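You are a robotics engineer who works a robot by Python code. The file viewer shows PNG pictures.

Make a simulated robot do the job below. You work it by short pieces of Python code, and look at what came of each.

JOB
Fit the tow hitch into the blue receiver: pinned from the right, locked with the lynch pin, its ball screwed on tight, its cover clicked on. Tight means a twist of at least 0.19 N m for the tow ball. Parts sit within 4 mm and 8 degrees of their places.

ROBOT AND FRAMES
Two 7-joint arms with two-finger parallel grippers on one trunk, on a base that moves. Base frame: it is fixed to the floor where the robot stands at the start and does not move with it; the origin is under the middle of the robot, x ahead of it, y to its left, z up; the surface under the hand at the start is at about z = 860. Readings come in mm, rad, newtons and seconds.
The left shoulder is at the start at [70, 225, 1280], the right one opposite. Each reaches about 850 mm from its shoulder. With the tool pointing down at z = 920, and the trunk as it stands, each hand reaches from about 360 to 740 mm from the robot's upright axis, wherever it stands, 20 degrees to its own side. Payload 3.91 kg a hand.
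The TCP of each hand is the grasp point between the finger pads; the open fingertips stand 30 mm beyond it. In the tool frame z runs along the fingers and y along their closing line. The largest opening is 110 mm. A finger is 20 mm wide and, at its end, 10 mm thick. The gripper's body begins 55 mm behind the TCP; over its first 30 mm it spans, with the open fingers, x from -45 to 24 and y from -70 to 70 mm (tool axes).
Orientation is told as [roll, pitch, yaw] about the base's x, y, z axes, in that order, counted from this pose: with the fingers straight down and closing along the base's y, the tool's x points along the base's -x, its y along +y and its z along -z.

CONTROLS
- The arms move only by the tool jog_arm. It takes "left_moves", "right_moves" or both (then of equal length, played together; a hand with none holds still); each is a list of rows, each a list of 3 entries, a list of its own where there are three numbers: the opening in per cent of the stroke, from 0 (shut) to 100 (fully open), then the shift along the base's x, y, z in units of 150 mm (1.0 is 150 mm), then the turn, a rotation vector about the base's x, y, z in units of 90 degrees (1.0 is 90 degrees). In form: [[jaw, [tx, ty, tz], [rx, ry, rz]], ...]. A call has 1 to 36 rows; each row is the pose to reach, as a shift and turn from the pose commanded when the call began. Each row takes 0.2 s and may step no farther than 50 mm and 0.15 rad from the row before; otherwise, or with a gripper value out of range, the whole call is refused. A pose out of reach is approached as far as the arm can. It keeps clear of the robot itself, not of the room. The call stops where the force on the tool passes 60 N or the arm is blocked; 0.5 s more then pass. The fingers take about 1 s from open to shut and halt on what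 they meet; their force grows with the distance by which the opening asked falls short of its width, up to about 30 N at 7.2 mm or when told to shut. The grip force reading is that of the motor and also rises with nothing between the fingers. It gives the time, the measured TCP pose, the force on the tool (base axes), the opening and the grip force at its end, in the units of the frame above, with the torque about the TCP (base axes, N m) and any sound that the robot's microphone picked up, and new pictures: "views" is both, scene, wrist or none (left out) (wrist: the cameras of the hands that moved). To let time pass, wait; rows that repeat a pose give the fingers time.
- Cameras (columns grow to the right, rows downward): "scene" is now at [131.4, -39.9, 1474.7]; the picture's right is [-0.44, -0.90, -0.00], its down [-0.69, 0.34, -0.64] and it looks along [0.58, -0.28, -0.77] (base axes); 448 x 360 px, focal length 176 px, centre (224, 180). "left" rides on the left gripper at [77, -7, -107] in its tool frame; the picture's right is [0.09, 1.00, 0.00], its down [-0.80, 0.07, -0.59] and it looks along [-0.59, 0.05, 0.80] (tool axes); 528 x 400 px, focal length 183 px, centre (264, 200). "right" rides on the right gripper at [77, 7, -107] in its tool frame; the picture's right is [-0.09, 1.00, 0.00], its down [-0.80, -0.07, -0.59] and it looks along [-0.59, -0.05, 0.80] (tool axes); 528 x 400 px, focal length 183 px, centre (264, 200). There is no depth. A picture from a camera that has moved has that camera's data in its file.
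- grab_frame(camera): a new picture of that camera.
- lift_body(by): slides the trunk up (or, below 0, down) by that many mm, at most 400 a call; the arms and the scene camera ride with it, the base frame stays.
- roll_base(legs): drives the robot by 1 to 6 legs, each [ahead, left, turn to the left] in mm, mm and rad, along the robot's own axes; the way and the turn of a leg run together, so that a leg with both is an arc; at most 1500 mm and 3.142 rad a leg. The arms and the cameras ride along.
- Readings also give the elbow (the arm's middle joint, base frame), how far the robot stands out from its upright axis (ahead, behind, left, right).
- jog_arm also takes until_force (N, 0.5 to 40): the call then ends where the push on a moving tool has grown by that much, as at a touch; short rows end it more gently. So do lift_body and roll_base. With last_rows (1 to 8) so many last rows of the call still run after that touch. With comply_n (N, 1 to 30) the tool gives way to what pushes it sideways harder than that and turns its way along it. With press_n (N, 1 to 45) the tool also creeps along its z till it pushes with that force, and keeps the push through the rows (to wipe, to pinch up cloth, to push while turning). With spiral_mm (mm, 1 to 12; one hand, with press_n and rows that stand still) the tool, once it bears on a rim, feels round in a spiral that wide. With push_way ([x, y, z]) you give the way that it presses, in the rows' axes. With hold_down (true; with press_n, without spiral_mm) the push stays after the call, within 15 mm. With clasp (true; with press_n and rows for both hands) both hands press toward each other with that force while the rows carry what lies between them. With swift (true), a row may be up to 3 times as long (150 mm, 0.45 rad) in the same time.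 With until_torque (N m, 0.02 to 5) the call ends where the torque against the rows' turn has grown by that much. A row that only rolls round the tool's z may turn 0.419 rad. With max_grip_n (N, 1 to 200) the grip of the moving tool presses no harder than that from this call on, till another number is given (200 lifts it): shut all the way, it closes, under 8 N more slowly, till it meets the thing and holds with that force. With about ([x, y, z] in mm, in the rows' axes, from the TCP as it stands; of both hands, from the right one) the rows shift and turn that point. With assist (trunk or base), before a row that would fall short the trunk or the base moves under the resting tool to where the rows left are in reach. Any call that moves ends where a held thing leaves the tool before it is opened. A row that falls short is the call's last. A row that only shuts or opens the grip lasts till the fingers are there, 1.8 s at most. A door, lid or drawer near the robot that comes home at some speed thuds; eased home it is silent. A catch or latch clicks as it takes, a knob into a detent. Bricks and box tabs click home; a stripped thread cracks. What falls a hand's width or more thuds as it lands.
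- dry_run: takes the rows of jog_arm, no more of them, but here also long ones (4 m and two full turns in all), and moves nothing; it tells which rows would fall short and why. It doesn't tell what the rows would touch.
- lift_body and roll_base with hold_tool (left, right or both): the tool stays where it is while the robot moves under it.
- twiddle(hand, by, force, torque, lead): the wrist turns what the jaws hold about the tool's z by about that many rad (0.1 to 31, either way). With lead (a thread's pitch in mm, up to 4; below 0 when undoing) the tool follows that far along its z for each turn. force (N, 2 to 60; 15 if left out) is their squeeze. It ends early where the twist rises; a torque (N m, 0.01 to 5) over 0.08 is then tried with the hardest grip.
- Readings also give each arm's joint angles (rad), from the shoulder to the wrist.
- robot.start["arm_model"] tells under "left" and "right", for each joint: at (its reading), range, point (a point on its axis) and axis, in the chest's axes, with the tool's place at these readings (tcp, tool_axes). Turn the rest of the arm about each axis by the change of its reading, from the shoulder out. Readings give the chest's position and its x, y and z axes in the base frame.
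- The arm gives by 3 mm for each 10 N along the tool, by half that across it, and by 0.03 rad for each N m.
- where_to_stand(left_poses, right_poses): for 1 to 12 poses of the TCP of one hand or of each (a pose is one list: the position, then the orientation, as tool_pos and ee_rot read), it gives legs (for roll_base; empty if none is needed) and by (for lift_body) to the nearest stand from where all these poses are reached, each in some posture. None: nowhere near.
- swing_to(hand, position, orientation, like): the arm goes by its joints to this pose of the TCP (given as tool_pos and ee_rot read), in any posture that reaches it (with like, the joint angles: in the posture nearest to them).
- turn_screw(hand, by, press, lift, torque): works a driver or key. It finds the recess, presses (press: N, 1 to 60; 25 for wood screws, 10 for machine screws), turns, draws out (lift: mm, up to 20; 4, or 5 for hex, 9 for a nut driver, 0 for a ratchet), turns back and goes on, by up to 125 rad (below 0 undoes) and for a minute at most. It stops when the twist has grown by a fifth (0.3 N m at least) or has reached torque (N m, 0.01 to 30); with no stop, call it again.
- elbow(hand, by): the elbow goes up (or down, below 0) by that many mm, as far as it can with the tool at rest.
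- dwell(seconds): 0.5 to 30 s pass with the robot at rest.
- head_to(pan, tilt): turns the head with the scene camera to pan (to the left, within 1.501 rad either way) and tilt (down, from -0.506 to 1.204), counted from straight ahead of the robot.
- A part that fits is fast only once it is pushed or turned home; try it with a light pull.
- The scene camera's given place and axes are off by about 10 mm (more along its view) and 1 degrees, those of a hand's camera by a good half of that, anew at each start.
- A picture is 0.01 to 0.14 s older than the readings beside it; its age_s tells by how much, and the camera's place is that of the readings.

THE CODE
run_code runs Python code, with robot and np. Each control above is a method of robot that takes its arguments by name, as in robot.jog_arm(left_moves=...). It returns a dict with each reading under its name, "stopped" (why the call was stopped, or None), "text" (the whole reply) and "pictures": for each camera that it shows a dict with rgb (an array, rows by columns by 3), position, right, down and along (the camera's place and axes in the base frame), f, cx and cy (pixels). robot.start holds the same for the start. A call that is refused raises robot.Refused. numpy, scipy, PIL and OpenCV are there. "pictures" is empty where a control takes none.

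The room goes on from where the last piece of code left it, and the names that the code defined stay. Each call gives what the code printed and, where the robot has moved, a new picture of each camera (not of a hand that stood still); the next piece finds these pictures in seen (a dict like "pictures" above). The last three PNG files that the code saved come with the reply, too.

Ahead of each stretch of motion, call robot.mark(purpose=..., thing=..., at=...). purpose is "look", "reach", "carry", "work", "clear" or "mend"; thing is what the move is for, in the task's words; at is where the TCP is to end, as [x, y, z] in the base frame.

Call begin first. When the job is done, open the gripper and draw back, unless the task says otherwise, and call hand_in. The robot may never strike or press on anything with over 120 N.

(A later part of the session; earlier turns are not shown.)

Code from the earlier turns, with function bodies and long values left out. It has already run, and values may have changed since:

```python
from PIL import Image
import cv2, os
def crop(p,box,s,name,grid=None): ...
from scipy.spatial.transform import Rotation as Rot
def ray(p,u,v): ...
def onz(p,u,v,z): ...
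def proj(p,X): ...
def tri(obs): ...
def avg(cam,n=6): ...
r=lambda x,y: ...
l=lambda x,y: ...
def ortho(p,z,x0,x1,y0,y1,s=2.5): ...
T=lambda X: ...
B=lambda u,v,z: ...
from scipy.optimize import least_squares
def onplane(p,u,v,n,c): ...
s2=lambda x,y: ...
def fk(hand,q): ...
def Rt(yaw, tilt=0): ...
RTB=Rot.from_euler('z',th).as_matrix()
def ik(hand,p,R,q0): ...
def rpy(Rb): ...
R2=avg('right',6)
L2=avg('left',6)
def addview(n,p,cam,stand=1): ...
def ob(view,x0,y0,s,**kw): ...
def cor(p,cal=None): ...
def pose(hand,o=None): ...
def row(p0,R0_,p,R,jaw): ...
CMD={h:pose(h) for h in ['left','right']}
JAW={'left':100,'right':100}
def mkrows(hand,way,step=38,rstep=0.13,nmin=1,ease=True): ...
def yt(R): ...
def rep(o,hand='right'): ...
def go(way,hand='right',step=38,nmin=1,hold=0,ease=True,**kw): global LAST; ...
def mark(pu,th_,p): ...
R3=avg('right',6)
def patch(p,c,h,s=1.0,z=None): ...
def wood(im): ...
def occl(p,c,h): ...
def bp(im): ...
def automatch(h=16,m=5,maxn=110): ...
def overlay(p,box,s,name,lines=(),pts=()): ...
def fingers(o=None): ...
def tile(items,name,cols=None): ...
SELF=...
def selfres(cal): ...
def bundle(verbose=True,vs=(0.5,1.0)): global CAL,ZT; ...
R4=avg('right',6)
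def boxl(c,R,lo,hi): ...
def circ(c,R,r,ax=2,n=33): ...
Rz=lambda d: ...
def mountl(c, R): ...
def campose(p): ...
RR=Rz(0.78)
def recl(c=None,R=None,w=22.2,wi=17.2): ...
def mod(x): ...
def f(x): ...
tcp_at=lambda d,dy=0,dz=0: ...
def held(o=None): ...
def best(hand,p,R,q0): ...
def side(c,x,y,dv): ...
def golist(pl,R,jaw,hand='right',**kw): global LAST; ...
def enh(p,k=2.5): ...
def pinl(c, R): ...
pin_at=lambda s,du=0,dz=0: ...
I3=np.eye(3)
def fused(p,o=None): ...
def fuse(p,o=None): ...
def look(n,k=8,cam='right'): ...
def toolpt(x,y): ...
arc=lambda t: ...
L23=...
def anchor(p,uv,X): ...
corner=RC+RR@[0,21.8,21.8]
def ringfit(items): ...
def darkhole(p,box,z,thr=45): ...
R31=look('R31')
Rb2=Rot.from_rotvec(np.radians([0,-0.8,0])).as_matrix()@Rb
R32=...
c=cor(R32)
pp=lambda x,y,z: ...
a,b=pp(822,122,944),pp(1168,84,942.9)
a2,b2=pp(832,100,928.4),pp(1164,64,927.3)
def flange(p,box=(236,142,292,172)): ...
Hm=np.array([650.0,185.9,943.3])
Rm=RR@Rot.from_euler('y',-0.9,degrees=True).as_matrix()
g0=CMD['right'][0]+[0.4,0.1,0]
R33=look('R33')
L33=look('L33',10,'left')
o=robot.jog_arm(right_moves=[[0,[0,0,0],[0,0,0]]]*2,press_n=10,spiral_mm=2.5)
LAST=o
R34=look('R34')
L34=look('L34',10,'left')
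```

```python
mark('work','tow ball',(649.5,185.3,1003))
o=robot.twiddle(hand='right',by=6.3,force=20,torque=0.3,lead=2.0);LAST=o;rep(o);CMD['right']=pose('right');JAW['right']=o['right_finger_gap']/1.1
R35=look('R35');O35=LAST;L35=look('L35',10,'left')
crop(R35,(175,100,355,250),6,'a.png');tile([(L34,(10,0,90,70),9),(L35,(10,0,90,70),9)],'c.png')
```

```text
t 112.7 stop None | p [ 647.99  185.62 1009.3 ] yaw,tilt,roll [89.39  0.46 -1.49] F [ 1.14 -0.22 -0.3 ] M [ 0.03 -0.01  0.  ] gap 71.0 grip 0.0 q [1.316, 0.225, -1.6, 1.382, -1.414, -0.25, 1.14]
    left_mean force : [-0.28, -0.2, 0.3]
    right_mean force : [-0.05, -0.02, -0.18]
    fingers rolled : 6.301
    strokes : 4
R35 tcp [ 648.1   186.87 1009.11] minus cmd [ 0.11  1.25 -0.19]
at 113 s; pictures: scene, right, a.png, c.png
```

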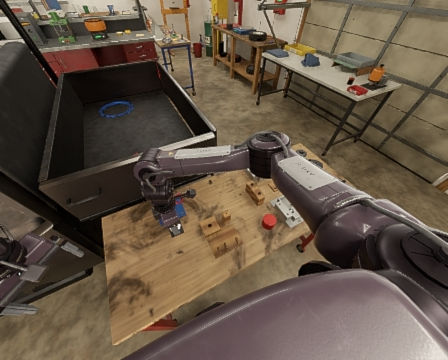

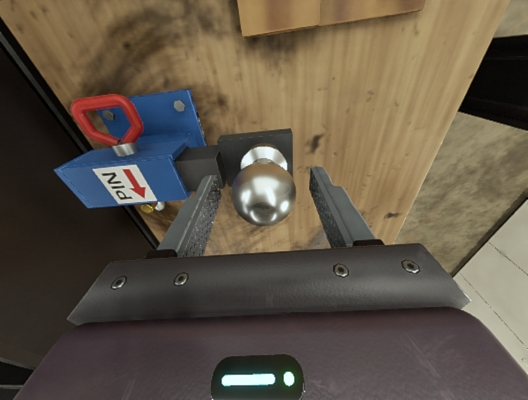

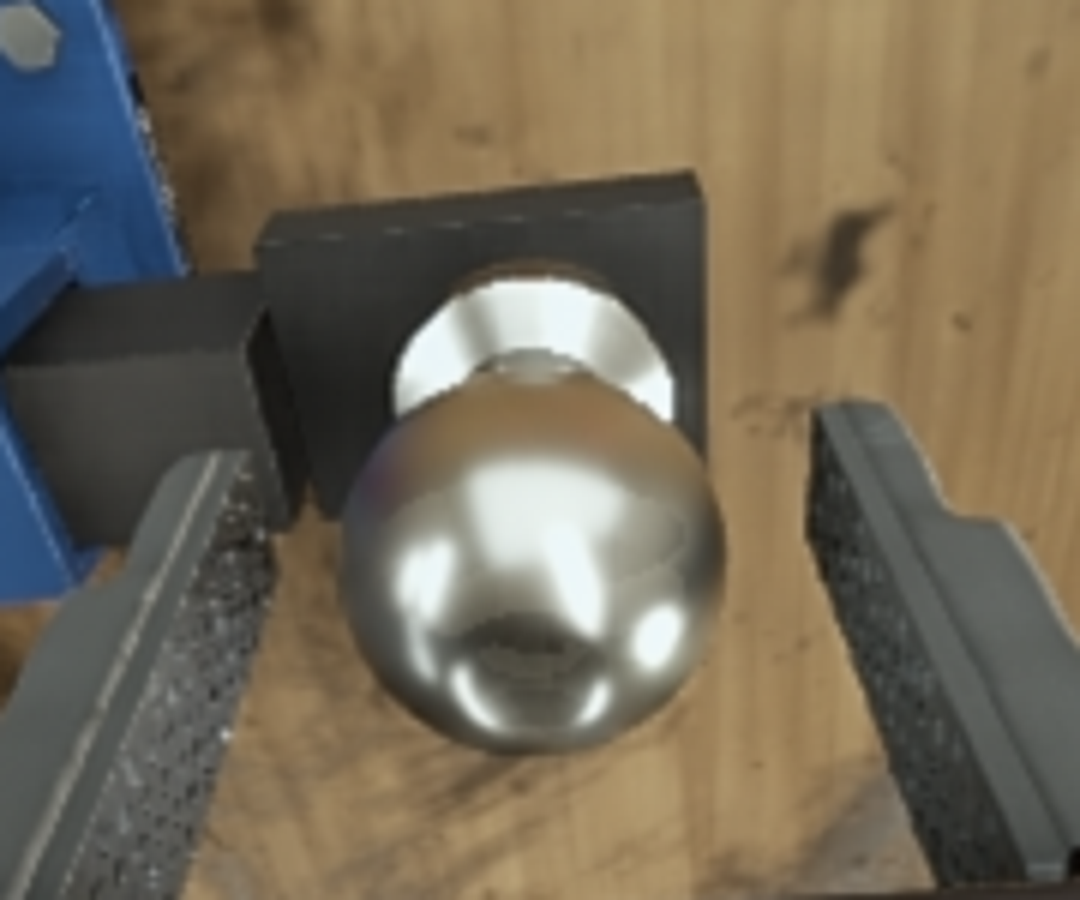

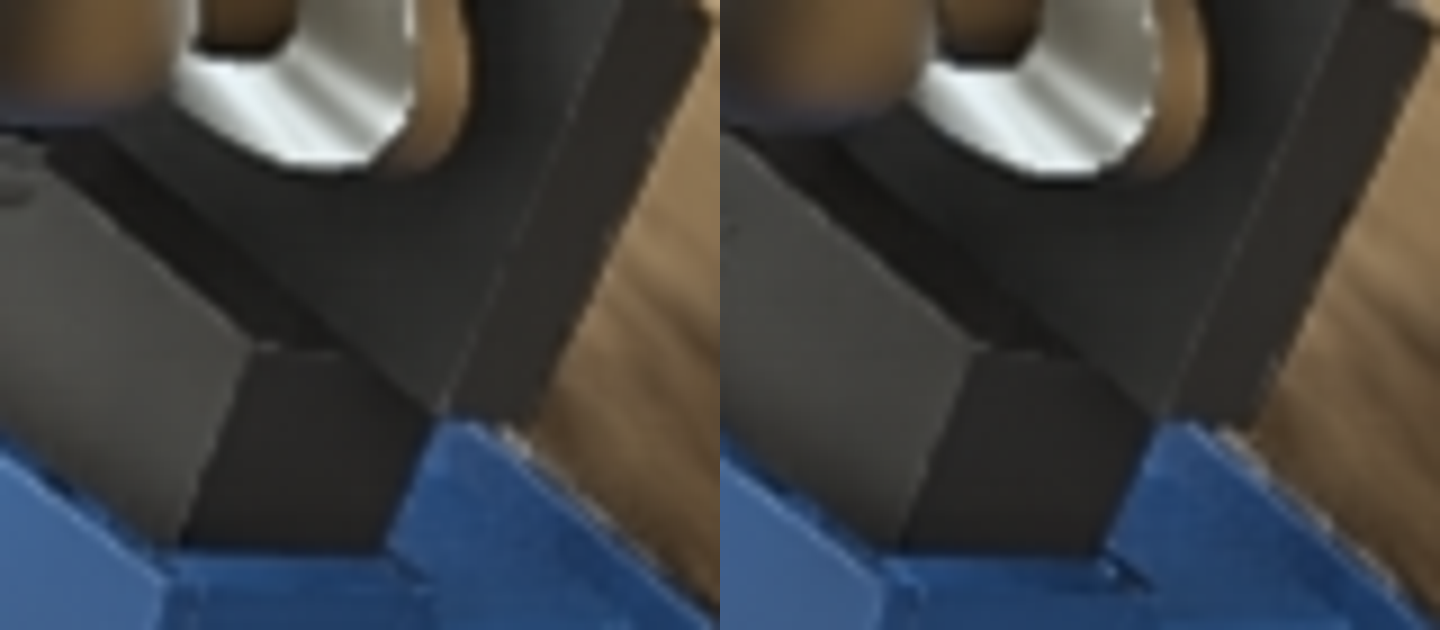

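```python
o=robot.twiddle(hand='right',by=22,force=20,torque=0.3,lead=2.3);LAST=o;rep(o);CMD['right']=pose('right');JAW['right']=o['right_finger_gap']/1.1
print(o['text'][-500:])
R36=look('R36');O36=LAST;L36=look('L36',10,'left')
crop(R36,(175,100,355,250),6,'a.png');tile([(L35,(10,0,90,115),8),(L36,(10,0,90,115),8)],'c.png')
```

```text
t 159.9 stop the arm has no room for the strokes | p [ 649.76  186.9  1005.6 ] yaw,tilt,roll [-20.85   1.15   0.57] F [-1.76  0.74  0.4 ] M [ 0.06 -0.02  0.01] gap 46.6 grip 18.0 q [1.257, 0.218, -1.524, 1.346, -1.461, -0.314, 3.026]
    fingers rolled : 8.465
    strokes : 11
ht_grasp_force: 18.0
right_joint angles: [1.257, 0.218, -1.524, 1.346, -1.461, -0.314, 3.026]
right_elbow: [463.4, -245.1, 1300.6]
trunk travel left (down, up): [-887.0, 53.0]
robot x, y, heading: [229.0, 129.2, -0.359]
stands out: [555.0, 265.0, 550.0, 334.0]
chest position: [233.2, 130.0, 1392.2]
chest axes: [[0.936, -0.3519, -0.0039], [0.3519, 0.9361, -0.0016], [0.0042, 0.0002, 1.0]]
head pan, tilt: [-0.454, 0.874]
fingers rolled: 8.465
strokes: 11
stopped: the arm has no room for the strokes
R36 tcp [ 649.46  185.93 1005.67] minus cmd [-0.3  -0.97  0.07]
at 160 s; pictures: scene, right, a.png, c.png
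```

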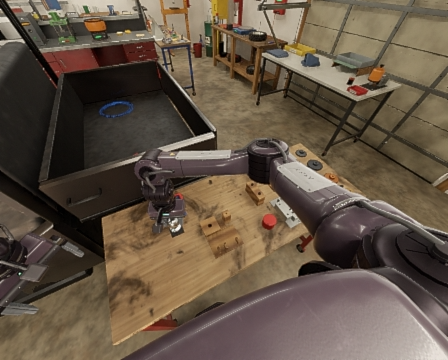

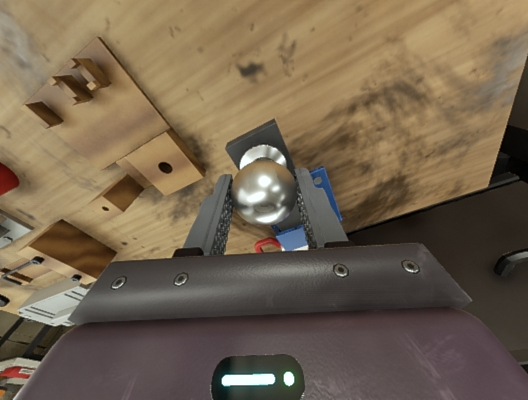

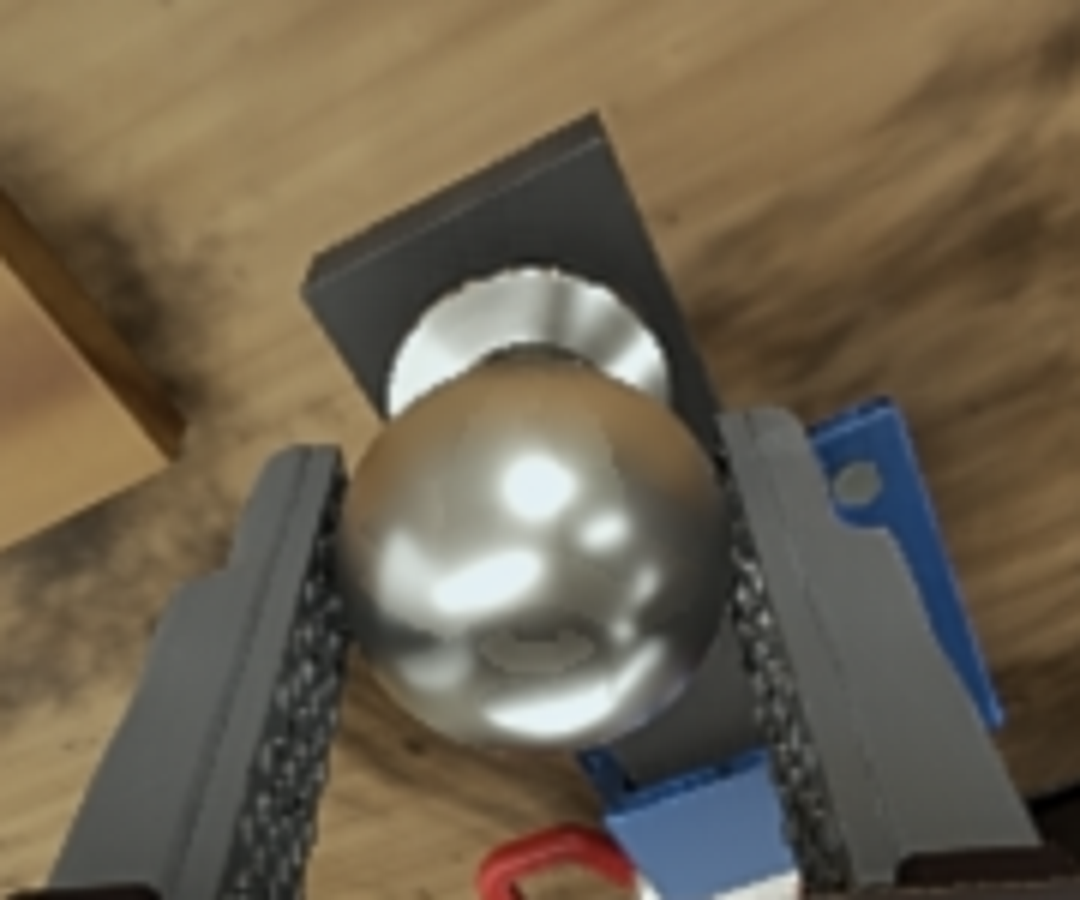

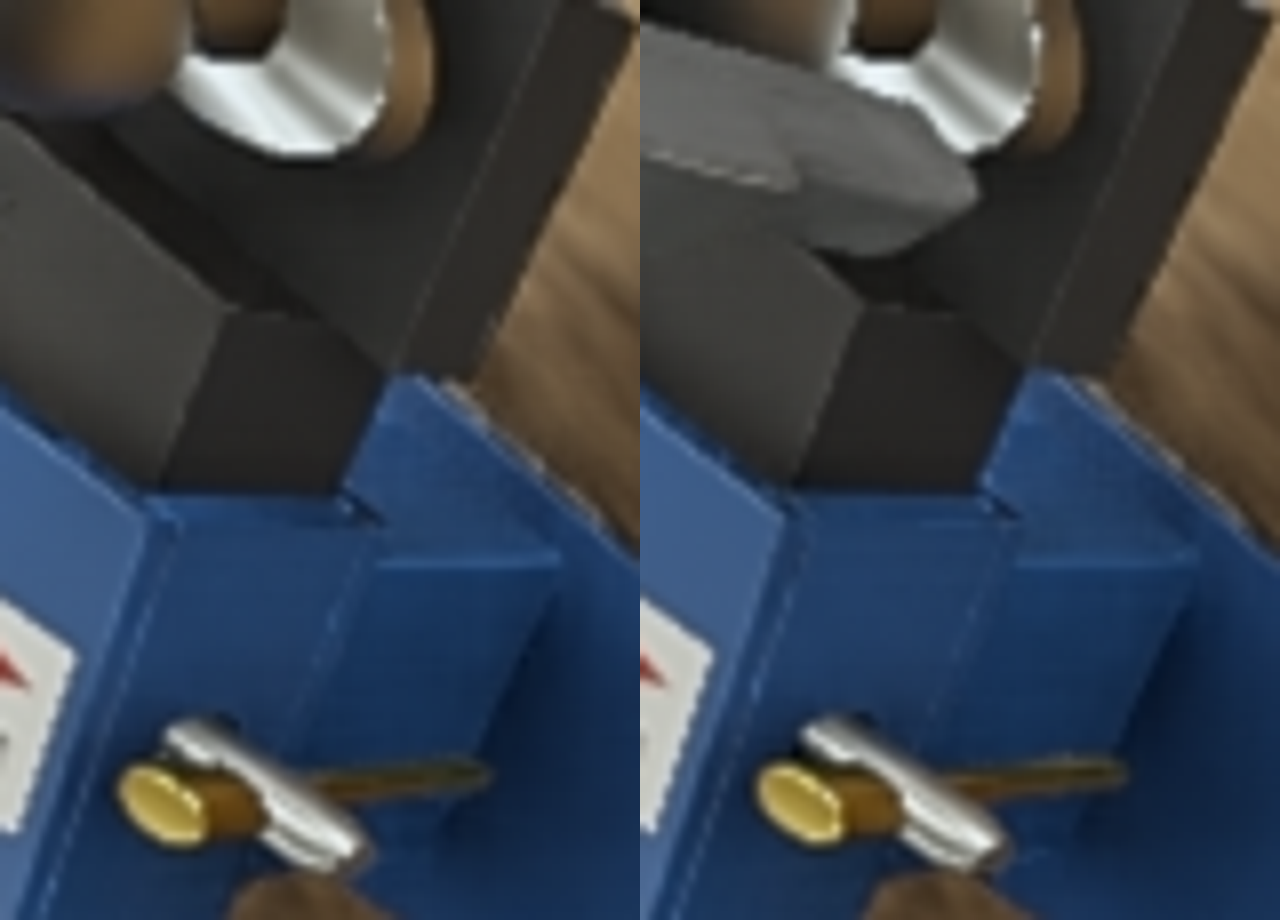

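```python
def flangeL(p,cuv):
    c=anchor(p,cuv,corner);g_=cv2.resize(p['rgb'][0:24,35:70,2].astype(np.float32),None,fx=8,fy=8,interpolation=cv2.INTER_LINEAR);out=[]
    for y in range(8,110,10):
        xs=np.where(g_[y]>125)[0]
        if len(xs): out.append((35+(xs[-1]+1)/8,(y+.5)/8))
    f=lambda x:[np.linalg.norm(T(onz(c,*q,x[0]))[:2]-[650.6,186.2])-20.85 for q in out]
    s_=least_squares(f,[955],loss='soft_l1',f_scale=.3);return s_.x,np.round(out,1)[::3].tolist()
def shift(a,b,box=(0,70,22,110)):
    f=lambda p:p['rgb'][box[1]:box[3],box[0]:box[2]].mean(2).astype(np.float32)
    _,w=cv2.findTransformECC(f(a),f(b),np.eye(2,3,dtype=np.float32),cv2.MOTION_TRANSLATION);return w[:,2]
for p in (L33,L34,L35,L36): print(shift(L23,p),flangeL(p,np.array([28.0,65.2])+shift(L23,p)))
p0,Rc=CMD['right'];Rup=Rot.from_rotvec(np.radians([0,-0.9,0])).as_matrix()
Ry=lambda y:Rup@Rt(y,0)
print(robot.dry_run(right_moves=[row(p0,Rc,p0,Ry(y),52) for y in(60,140,220,280,220,140,60,0)])['text'])
```

```text
[0.41 0.74] (array([957.41]), [[55.9, 1.1], [45.5, 4.8], [52.6, 8.6], [54.6, 12.3]])
[0.5 0.5] (array([956.83]), [[55.9, 1.1], [44.0, 4.8], [50.4, 8.6], [55.2, 12.3]])
[0.52 0.78] (array([956.93]), [[57.5, 1.1], [48.6, 7.3], [55.2, 11.1]])
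[0.14 0.44] (array([951.93]), [[36.6, 1.1], [60.1, 4.8], [52.0, 8.6], [58.9, 12.3]])
right hand would fall short: row 3, 4, 5, 6 (row 3: joint 5, 7 at its end (1 is at the shoulder); short by 1.0 mm and 2.077 rad; another posture of the arm reaches the last pose; with assist the robot looks for a place from which the rows are in reach)
at 160 s; pictures: scene
```

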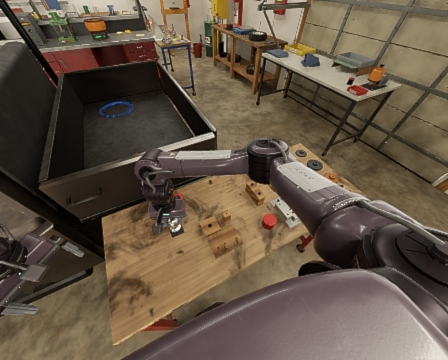

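```python
AX=-(RTB@CMD['right'][1][:,2]);print(T(AX)*57.3)
def rollrows(angs,jaw,dz=0):
    return [[float(jaw),[float(x) for x in AX*dz*a/angs[-1]/150],[float(x) for x in AX*a/(np.pi/2)]] for a in angs]
still=lambda j:[[float(j),[0,0,0],[0,0,0]]]
def jog(rows,**kw):
    global LAST
    o=robot.jog_arm(right_moves=rows,**kw);LAST=o;rep(o);CMD['right']=pose('right');JAW['right']=rows[-1][0];return o
back=rollrows(np.arange(1,15)*0.385,52)
d_=robot.dry_run(right_moves=back)['text'];print(d_)
if 'every row' in d_:
    mark('mend','tow ball',CMD['right'][0])
    o=robot.elbow(hand='right',by=70);LAST=o;rep(o)
    mark('work','tow ball',CMD['right'][0]-[0,0,2])
    jog(still(52)+back)
    R37=look('R37')
    crop(R37,(175,100,355,250),6,'a.png')
```

```text
[-1.27 -0.13 57.29]
every row is in reach
t 160.7 stop None | p [ 649.76  186.9  1005.6 ] yaw,tilt,roll [-20.85   1.15   0.57] F [1.   0.47 0.1 ] M [ 0.   -0.01  0.02] gap 46.6 grip 29.7 q [1.255, 0.218, -1.522, 1.347, -1.461, -0.316, 3.028]
    right hand out of reach, approached as far as the arm can : row 1
t 164.6 stop None | p [ 650.43  186.83 1004.  ] yaw,tilt,roll [-71.73   0.4    1.2 ] F [0.44 0.26 0.5 ] M [-0.01 -0.   -0.02] gap 57.4 grip 0.0 q [1.745, 0.058, -2.241, 1.485, -0.918, 0.201, -2.026]
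    right joints allow a turn about the tool's z of : [5.236, -1.222]
R37 tcp [ 650.76  186.11 1004.07] minus cmd [ 0.33 -0.71  0.07]
at 165 s; pictures: scene, right, a.png
```

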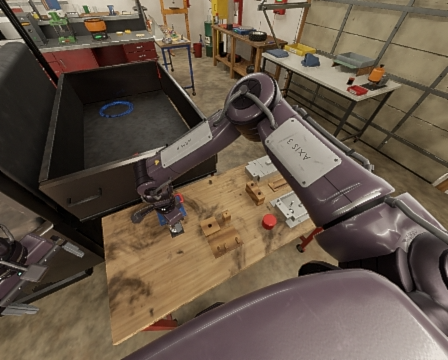

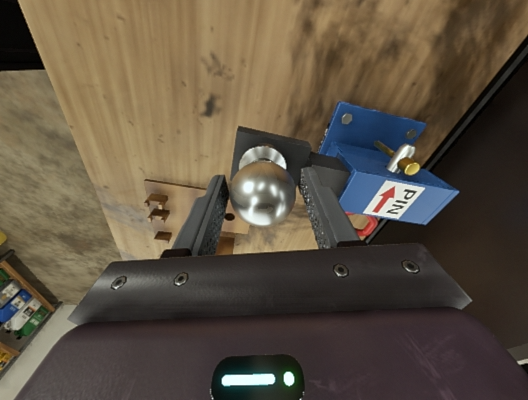

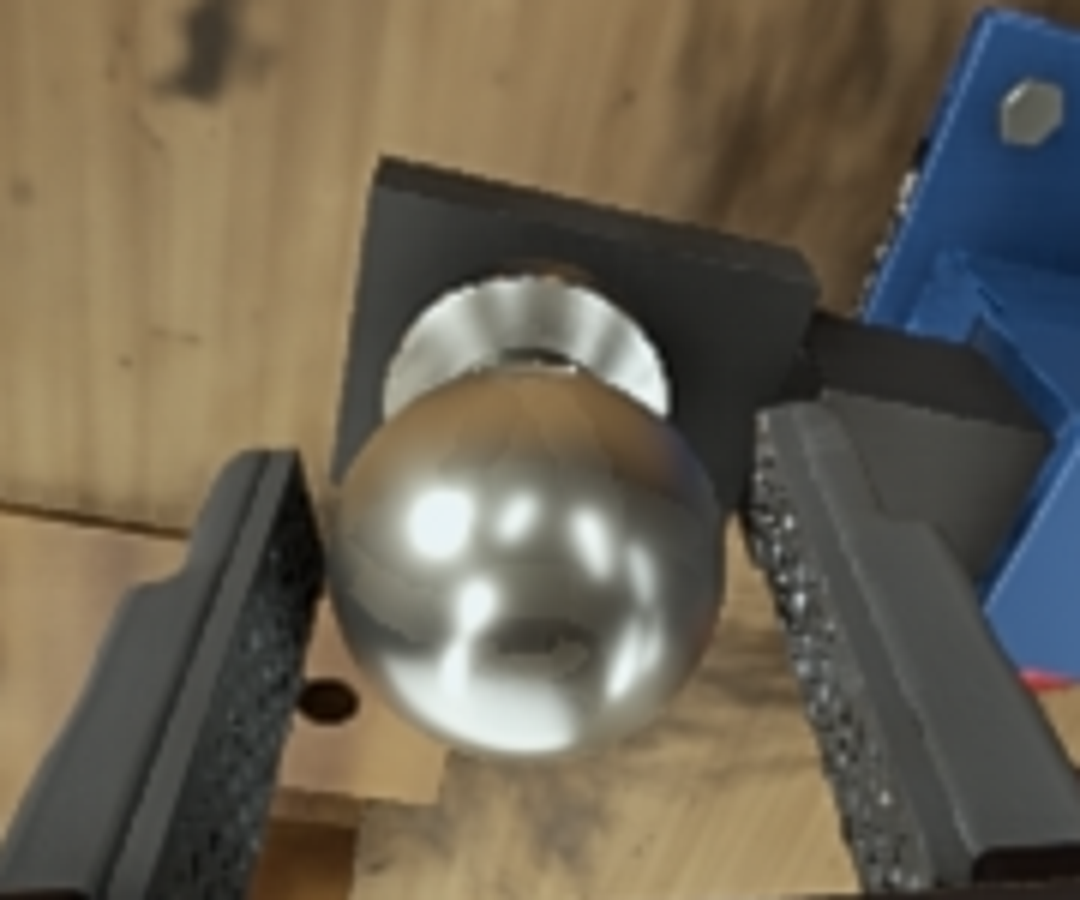

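```python
jog([[0.,[float(x) for x in B(-.7,-.2,0)/150],[0,0,0]]]*4,max_grip_n=18)
jog(rollrows(-np.arange(1,21)*0.23,0,dz=-1.3),until_torque=0.2)
R38=look('R38');L38=look('L38',10,'left')
tile([(L36,(10,0,90,70),9),(L38,(10,0,90,70),9)],'c.png')
```

```text
t 166.3 stop None | p [ 650.32  186.25 1004.9 ] yaw,tilt,roll [-71.67   0.06   1.15] F [-2.12 -0.03  0.  ] M [-0.03  0.13  0.  ] gap 46.8 grip 18.2 q [1.747, 0.059, -2.241, 1.487, -0.916, 0.204, -2.028]
    left_mean force : [-0.1, -0.23, -0.24]
    right_mean force : [-2.01, 0.35, -0.16]
    right joints allow a turn about the tool's z of : [5.236, -1.222]
t 170.7 stop None | p [ 649.15  185.08 1003.8 ] yaw,tilt,roll [24.41  1.26 -0.34] F [2.2  0.38 0.5 ] M [0.11 0.04 0.02] gap 46.8 grip 17.6 q [1.433, 0.202, -1.789, 1.403, -1.29, -0.115, 2.334]
    right joints allow a turn about the tool's z of : [0.698, -5.76]
R38 tcp [ 649.4   185.92 1003.62] minus cmd [ 0.25  0.83 -0.18]
at 171 s; pictures: scene, right, c.png
```

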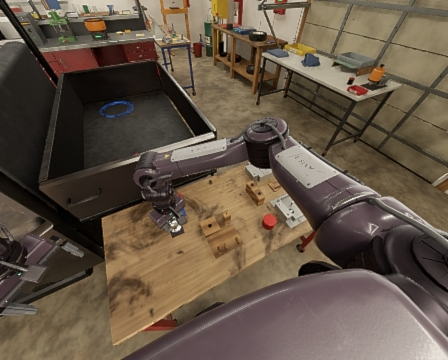

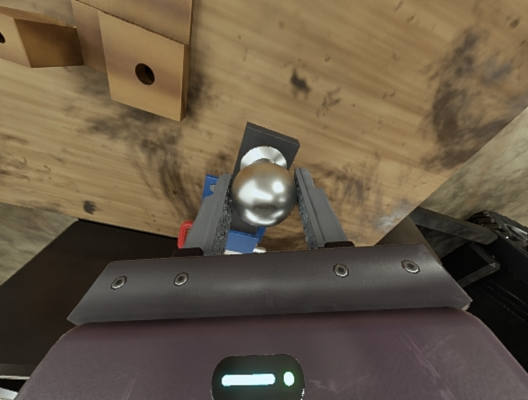

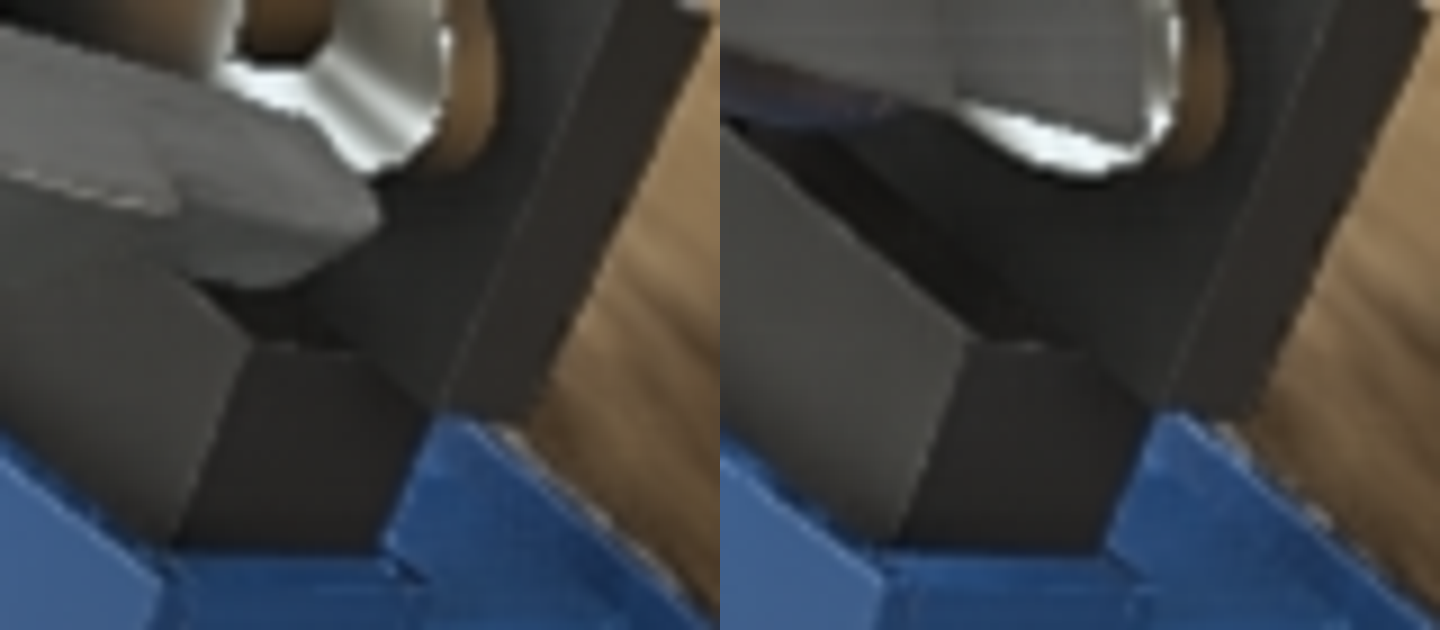

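```python
mark('work','tow ball',CMD['right'][0]-[0,0,1.5])
jog(still(52)+rollrows(np.arange(1,13)*0.385,52))
jog(still(0)*2)
jog(rollrows(-np.arange(1,25)*0.19,0,dz=-1.4),until_torque=0.2)
R39=look('R39');L39=look('L39',10,'left')
tile([(L38,(10,0,90,70),9),(L39,(10,0,90,70),9)],'c.png')
```

```text
t 174.2 stop None | p [ 649.29  186.73 1005.3 ] yaw,tilt,roll [-70.36   0.46   1.32] F [ 0.43 -0.59 -0.5 ] M [ 0.04 -0.01 -0.02] gap 56.6 grip 0.1 q [1.738, 0.068, -2.222, 1.491, -0.937, 0.188, -2.058]
    right joints allow a turn about the tool's z of : [5.411, -1.222]
t 175.3 stop None | p [ 647.81  186.41 1004.8 ] yaw,tilt,roll [-70.76   0.06   1.15] F [-1.32  2.18  0.9 ] M [-0.03  0.14 -0.06] gap 47.1 grip 17.9 q [1.735, 0.072, -2.222, 1.491, -0.934, 0.188, -2.054]
    left_mean force : [0.08, -0.09, -0.07]
    right_mean force : [-0.05, 0.76, -0.14]
    right joints allow a turn about the tool's z of : [5.411, -1.222]
t 180.5 stop None | p [ 647.99  185.62 1002.6 ] yaw,tilt,roll [28.08  1.03 -0.29] F [-2.51 -0.7  -0.3 ] M [ 0.05 -0.    0.06] gap 47.1 grip 17.6 q [1.445, 0.195, -1.81, 1.396, -1.278, -0.094, 2.274]
    right joints allow a turn about the tool's z of : [0.698, -5.76]
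R39 tcp [ 647.76  186.33 1002.86] minus cmd [-0.23  0.71  0.26]
at 180 s; pictures: scene, right, c.png
```

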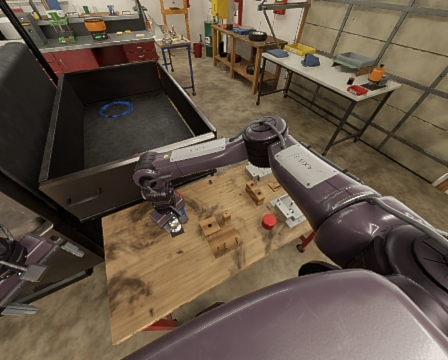

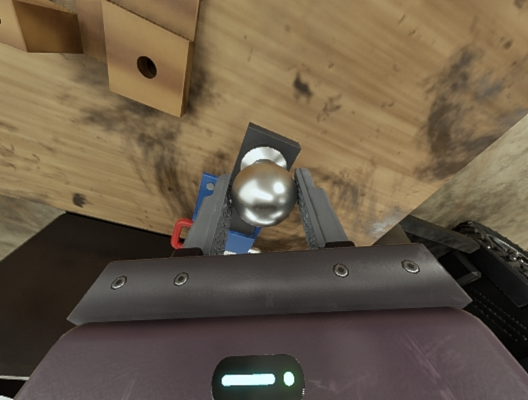

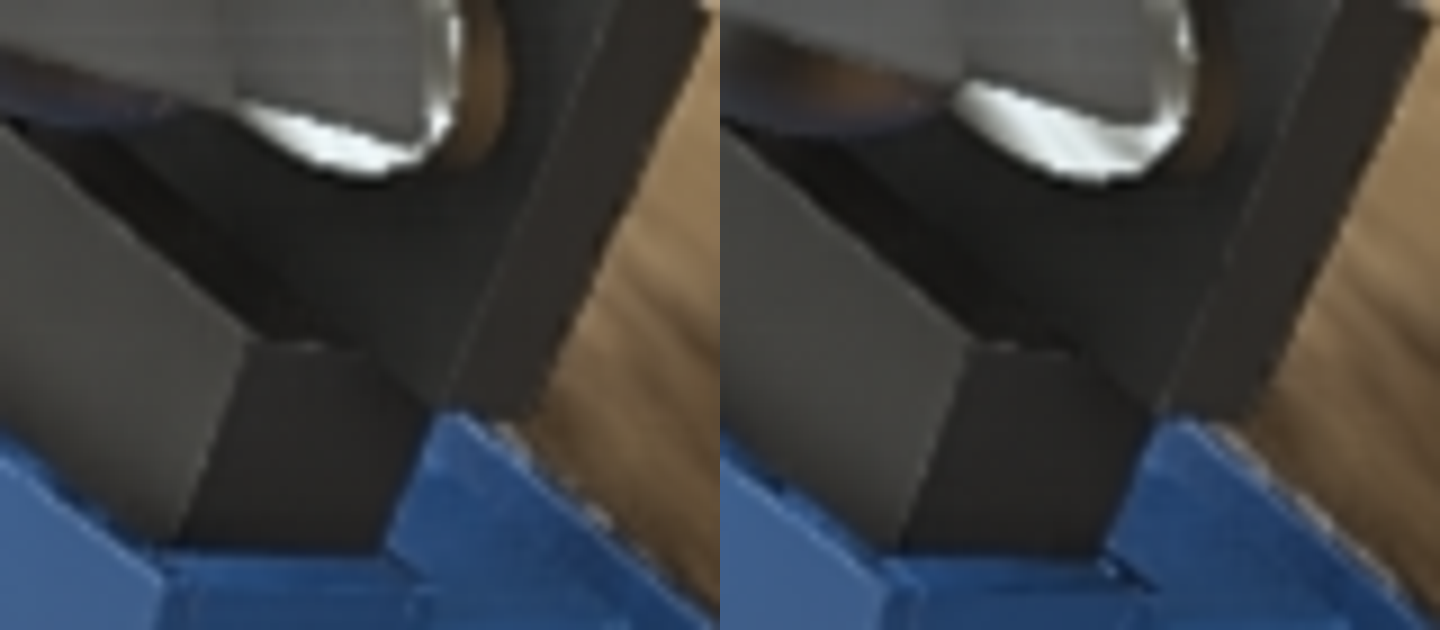

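```python
mark('work','tow ball',CMD['right'][0]-[0,0,1])
jog(still(52)+rollrows(np.arange(1,10)*0.385,52))
jog(still(0)*2)
jog(rollrows(-np.arange(1,35)*0.1,0,dz=-0.9),until_torque=0.2)
R40=look('R40');L40=look('L40',10,'left')
tile([(L39,(10,0,90,70),9),(L40,(10,0,90,70),9)],'c.png')
```

```text
t 183.2 stop None | p [ 649.68  186.24 1002.2 ] yaw,tilt,roll [-133.44   -0.57    1.03] F [ 0.23 -0.34 -0.1 ] M [ 0.03  0.02 -0.01] gap 57.2 grip 0.0 q [1.747, 0.049, -2.25, 1.48, -0.915, 0.208, -0.946]
    right joints allow a turn about the tool's z of : [4.189, -2.269]
t 184.5 stop None | p [ 648.55  186.14 1001.5 ] yaw,tilt,roll [-133.38   -0.8     0.8 ] F [-1.88 -0.68 -0.1 ] M [-0.   -0.02 -0.03] gap 47.3 grip 18.0 q [1.747, 0.054, -2.248, 1.485, -0.911, 0.204, -0.946]
    left_mean force : [-0.01, -0.06, -0.04]
    right_mean force : [-0.81, -0.31, -0.04]
    right joints allow a turn about the tool's z of : [4.189, -2.269]
t 187.2 stop stopped in row 11 (right hand): the torque grew by the amount asked; the commanded pose is now the measured one | p [ 648.57  185.51 1001.9 ] yaw,tilt,roll [171.2   -1.03   0.  ] F [-0.31 -0.32  0.6 ] M [-0.06 -0.02 -0.23] gap 47.3 grip 18.0 q [1.609, 0.134, -2.047, 1.44, -1.103, 0.077, -0.108]
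    right joints allow a turn about the tool's z of : [3.316, -3.142]
    stopped in row 11 (right hand) : the torque grew by the amount asked; the commanded pose is now the measured one
R40 tcp [ 648.63  185.23 1001.88] minus cmd [ 0.07 -0.28 -0.02]
at 187 s; pictures: scene, right, c.png
```

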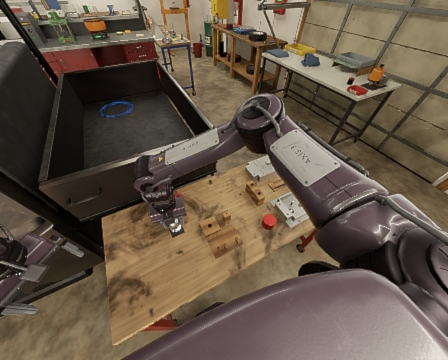

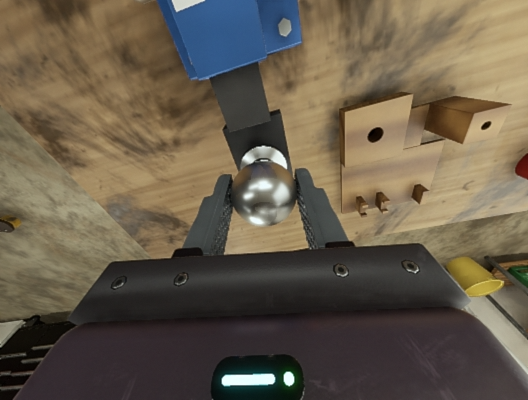

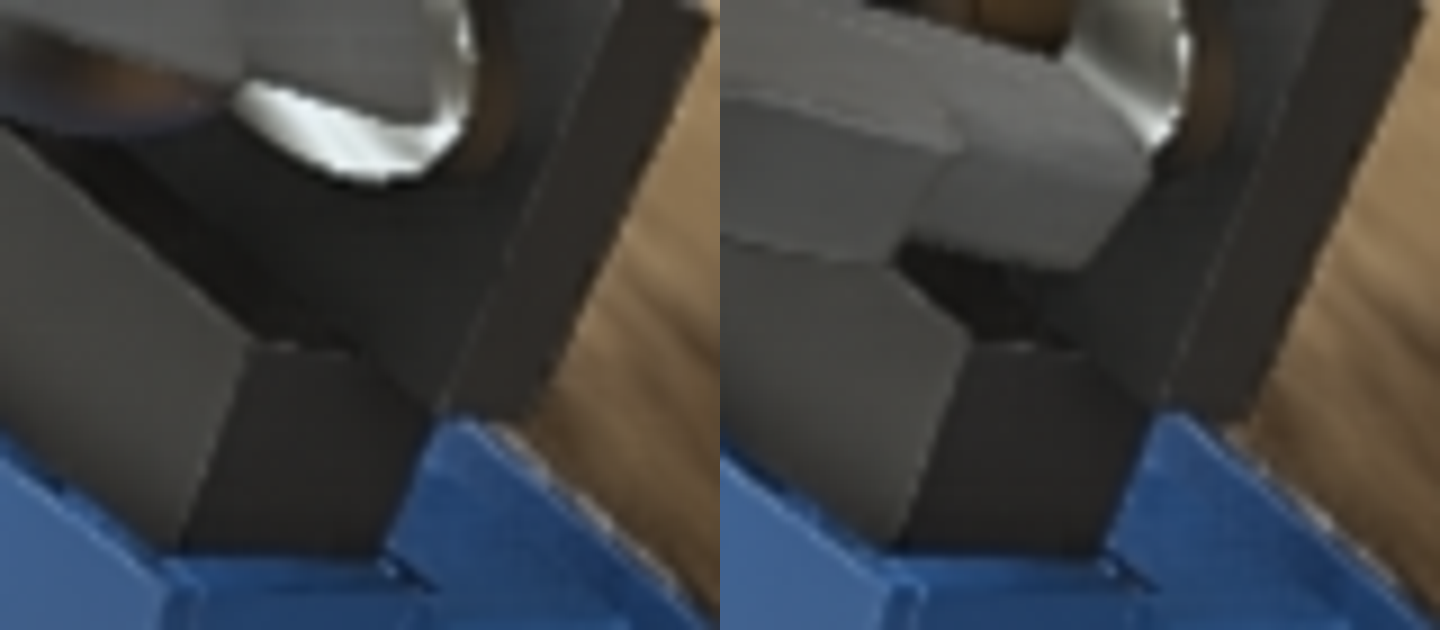

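```python
o=jog(rollrows(-np.array([0.02,0.04,0.06]),0))
print(o['right_wrist_torque'])
```

```text
t 188.3 stop None | p [ 648.13  186.42 1002.2 ] yaw,tilt,roll [169.08  -0.8   -0.11] F [-0.83  1.4   0.2 ] M [ 0.04 -0.02  0.23] gap 47.3 grip 17.7 q [1.604, 0.134, -2.039, 1.435, -1.11, 0.075, -0.077]
    right joints allow a turn about the tool's z of : [3.316, -3.316]
[0.03, -0.03, 0.23]
at 188 s; pictures: scene
```

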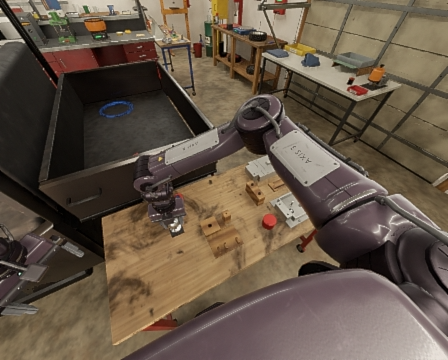

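```python
o=jog(rollrows(-np.array([0.025,0.05,0.075,0.075,0.075]),0))
print(o['right_wrist_torque'])
```

```text
t 189.4 stop None | p [ 648.22  186.45 1002.2 ] yaw,tilt,roll [164.96  -0.69   0.  ] F [-1.76  3.08  0.6 ] M [ 0.06 -0.05  0.31] gap 47.3 grip 18.3 q [1.593, 0.14, -2.025, 1.431, -1.122, 0.066, -0.014]
    left_mean force : [0.05, -0.38, 0.07]
    right_mean force : [-0.35, 2.32, 0.07]
    right joints allow a turn about the tool's z of : [3.142, -3.316]
[0.04, -0.07, 0.31]
at 189 s; pictures: scene, right
```

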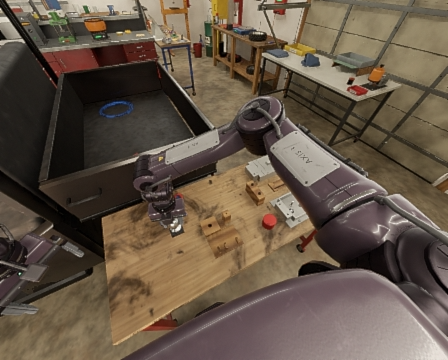

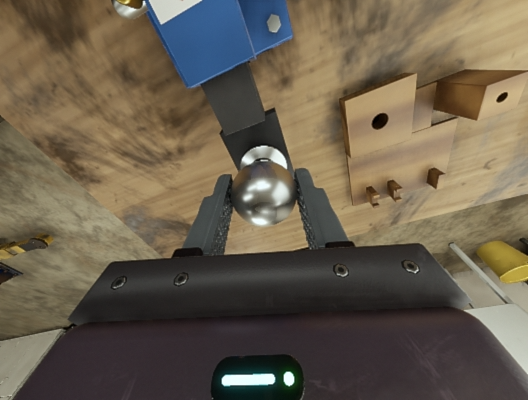

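```python
R41=look('R41');print('ball in tool',flange(R41),'ball centre',R41['tcp']+R41['R']@np.r_[flange(R41)[:2],12])
CV=np.array([526.7,-185.7,900.])
cl=lambda C,r=27:[circ(C,I3,r-1.5),circ(C-[0,0,2],I3,r),circ([C[0],C[1],858.8],I3,r)]
ims=[]
for p,b,s in [(R3,(295,110,365,180),8),(R4,(320,155,430,265),5.09),(R2,(238,90,278,130),14),(L2,(48,98,104,154),10)]:
    overlay(p,b,s,'/tmp/t.png',cl(CV));ims.append((np.array(Image.open('/tmp/t.png')),(0,0,560,560),1))
os.remove('/tmp/t.png');tile(ims,'a.png',2)
Rcv=Rt(150,0)
way=[((648,186,1060),Rt(165),60),((570,-80,1040),Rcv,70),((527,-186,960),Rcv,70),((527,-186,900),Rcv,70),((540,-150,1000),Rcv,70),((640,150,1070),Rcv,70),((649,186,1060),Rcv,70),((649,186,1005),Rcv,70)]
print(robot.dry_run(right_moves=[row(*CMD['right'],*w) for w in way])['text'])
```

```text
R41 tcp [ 648.06  187.24 1002.72] minus cmd [-0.16  0.79  0.52]
ball in tool [ 0.35  0.24 21.14] ball centre [648.48 186.89 990.72]
every row is in reach
at 189 s; pictures: scene, a.png
```

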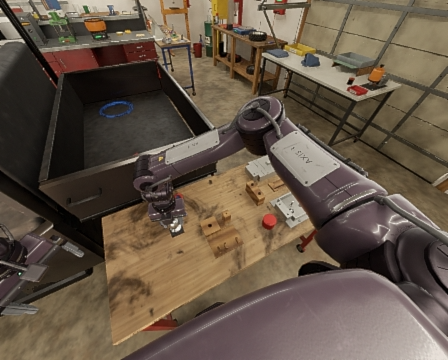

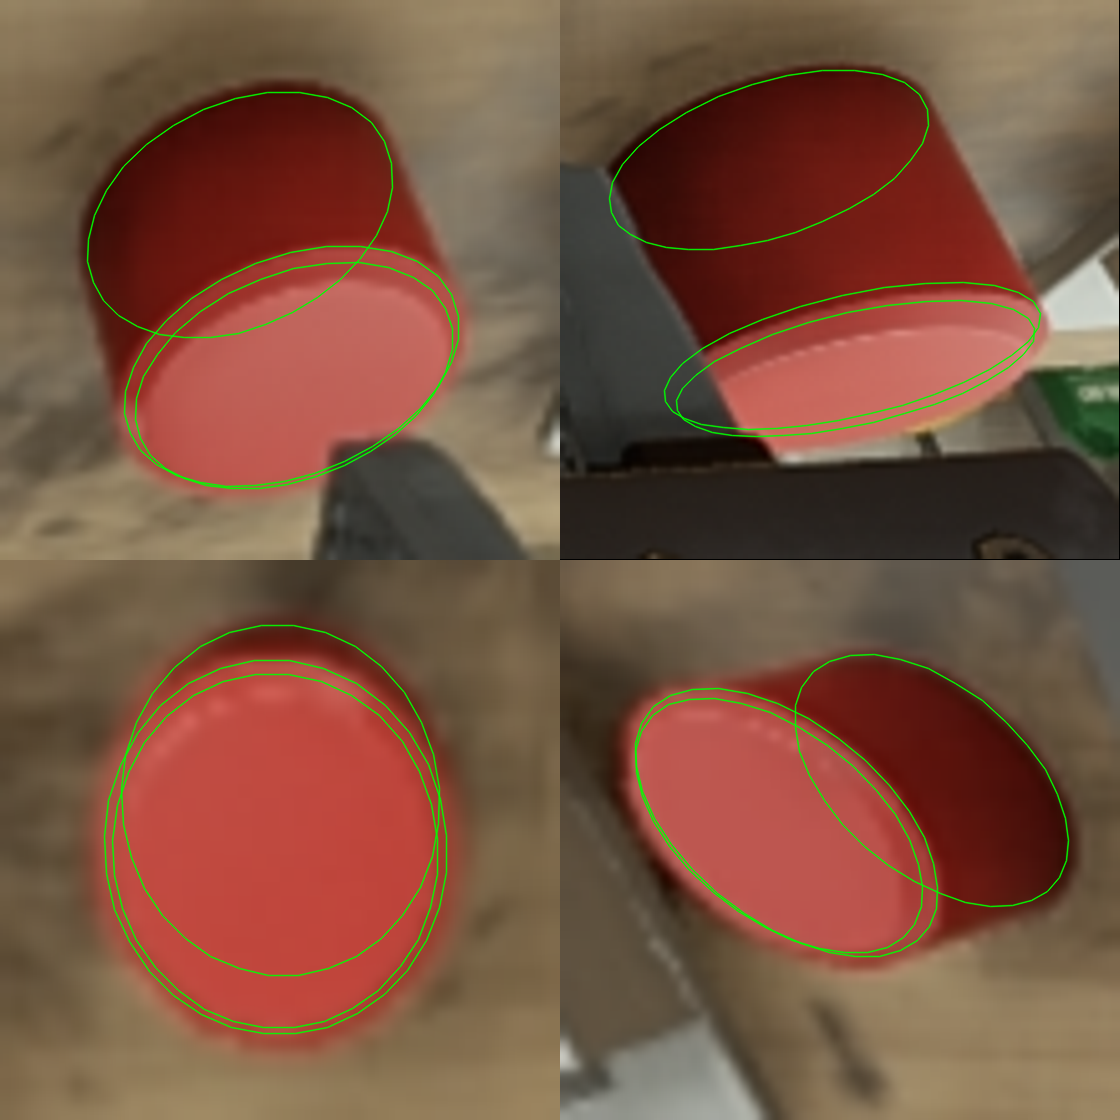

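```python
mark('clear','tow ball',CMD['right'][0])
jog(still(58),max_grip_n=200)
R42=look('R42');fb=flange(R42);BC=R42['tcp']+R42['R']@np.r_[fb[:2],12];print(fb,BC)
CMD['right']=(R42['tcp'],R42['R'])
Rcv=Rt(120,0);gc=np.array([526.7,-186.0,897.])
mark('reach','cover',gc+[0,0,50])
go([((647,184,1052),Rt(163),60),((620,100,1062),Rt(150),66),((545,-140,1000),Rt(124),70),(gc+[0,0,50],Rcv,70)])
R43=look('R43');O43=LAST;L43=look('L43',10,'left')
CV=np.array([526.7,-186.0,903.5])
overlay(R43,(190,100,340,230),7,'a.png',cl(CV,28.3)+fingers());crop(L43,(0,0,100,120),8,'b.png')
```

```text
t 190.5 stop None | p [ 649.09  185.81 1002.6 ] yaw,tilt,roll [164.16  -0.86   0.06] F [-0.18 -0.38  0.2 ] M [-0.05 -0.03  0.01] gap 64.4 grip 0.0 q [1.593, 0.14, -2.021, 1.433, -1.126, 0.061, 0.002]
    left_mean force : [-0.05, 0.04, 0.07]
    right_mean force : [0.09, 0.8, -0.44]
    right joints allow a turn about the tool's z of : [3.142, -3.316]
R42 tcp [ 648.91  186.23 1001.64] minus cmd [-0.19  0.42 -0.96]
[ 0.   -0.27 20.93] [649.17 186.44 989.65]
t 194.2 stop None | p [ 529.19 -185.6   948.4 ] yaw,tilt,roll [120.04   0.17  -0.11] F [-0.04  0.41 -0.4 ] M [ 0.   -0.03  0.01] gap 74.9 grip 0.1 q [1.546, 1.309, -2.178, 1.857, -0.956, -0.173, -0.04]
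    right joints allow a turn about the tool's z of : [2.967, -2.967]
R43 tcp [ 528.29 -184.77  948.81] minus cmd [1.59 1.23 1.81]
at 194 s; pictures: scene, right, a.png, b.png
```

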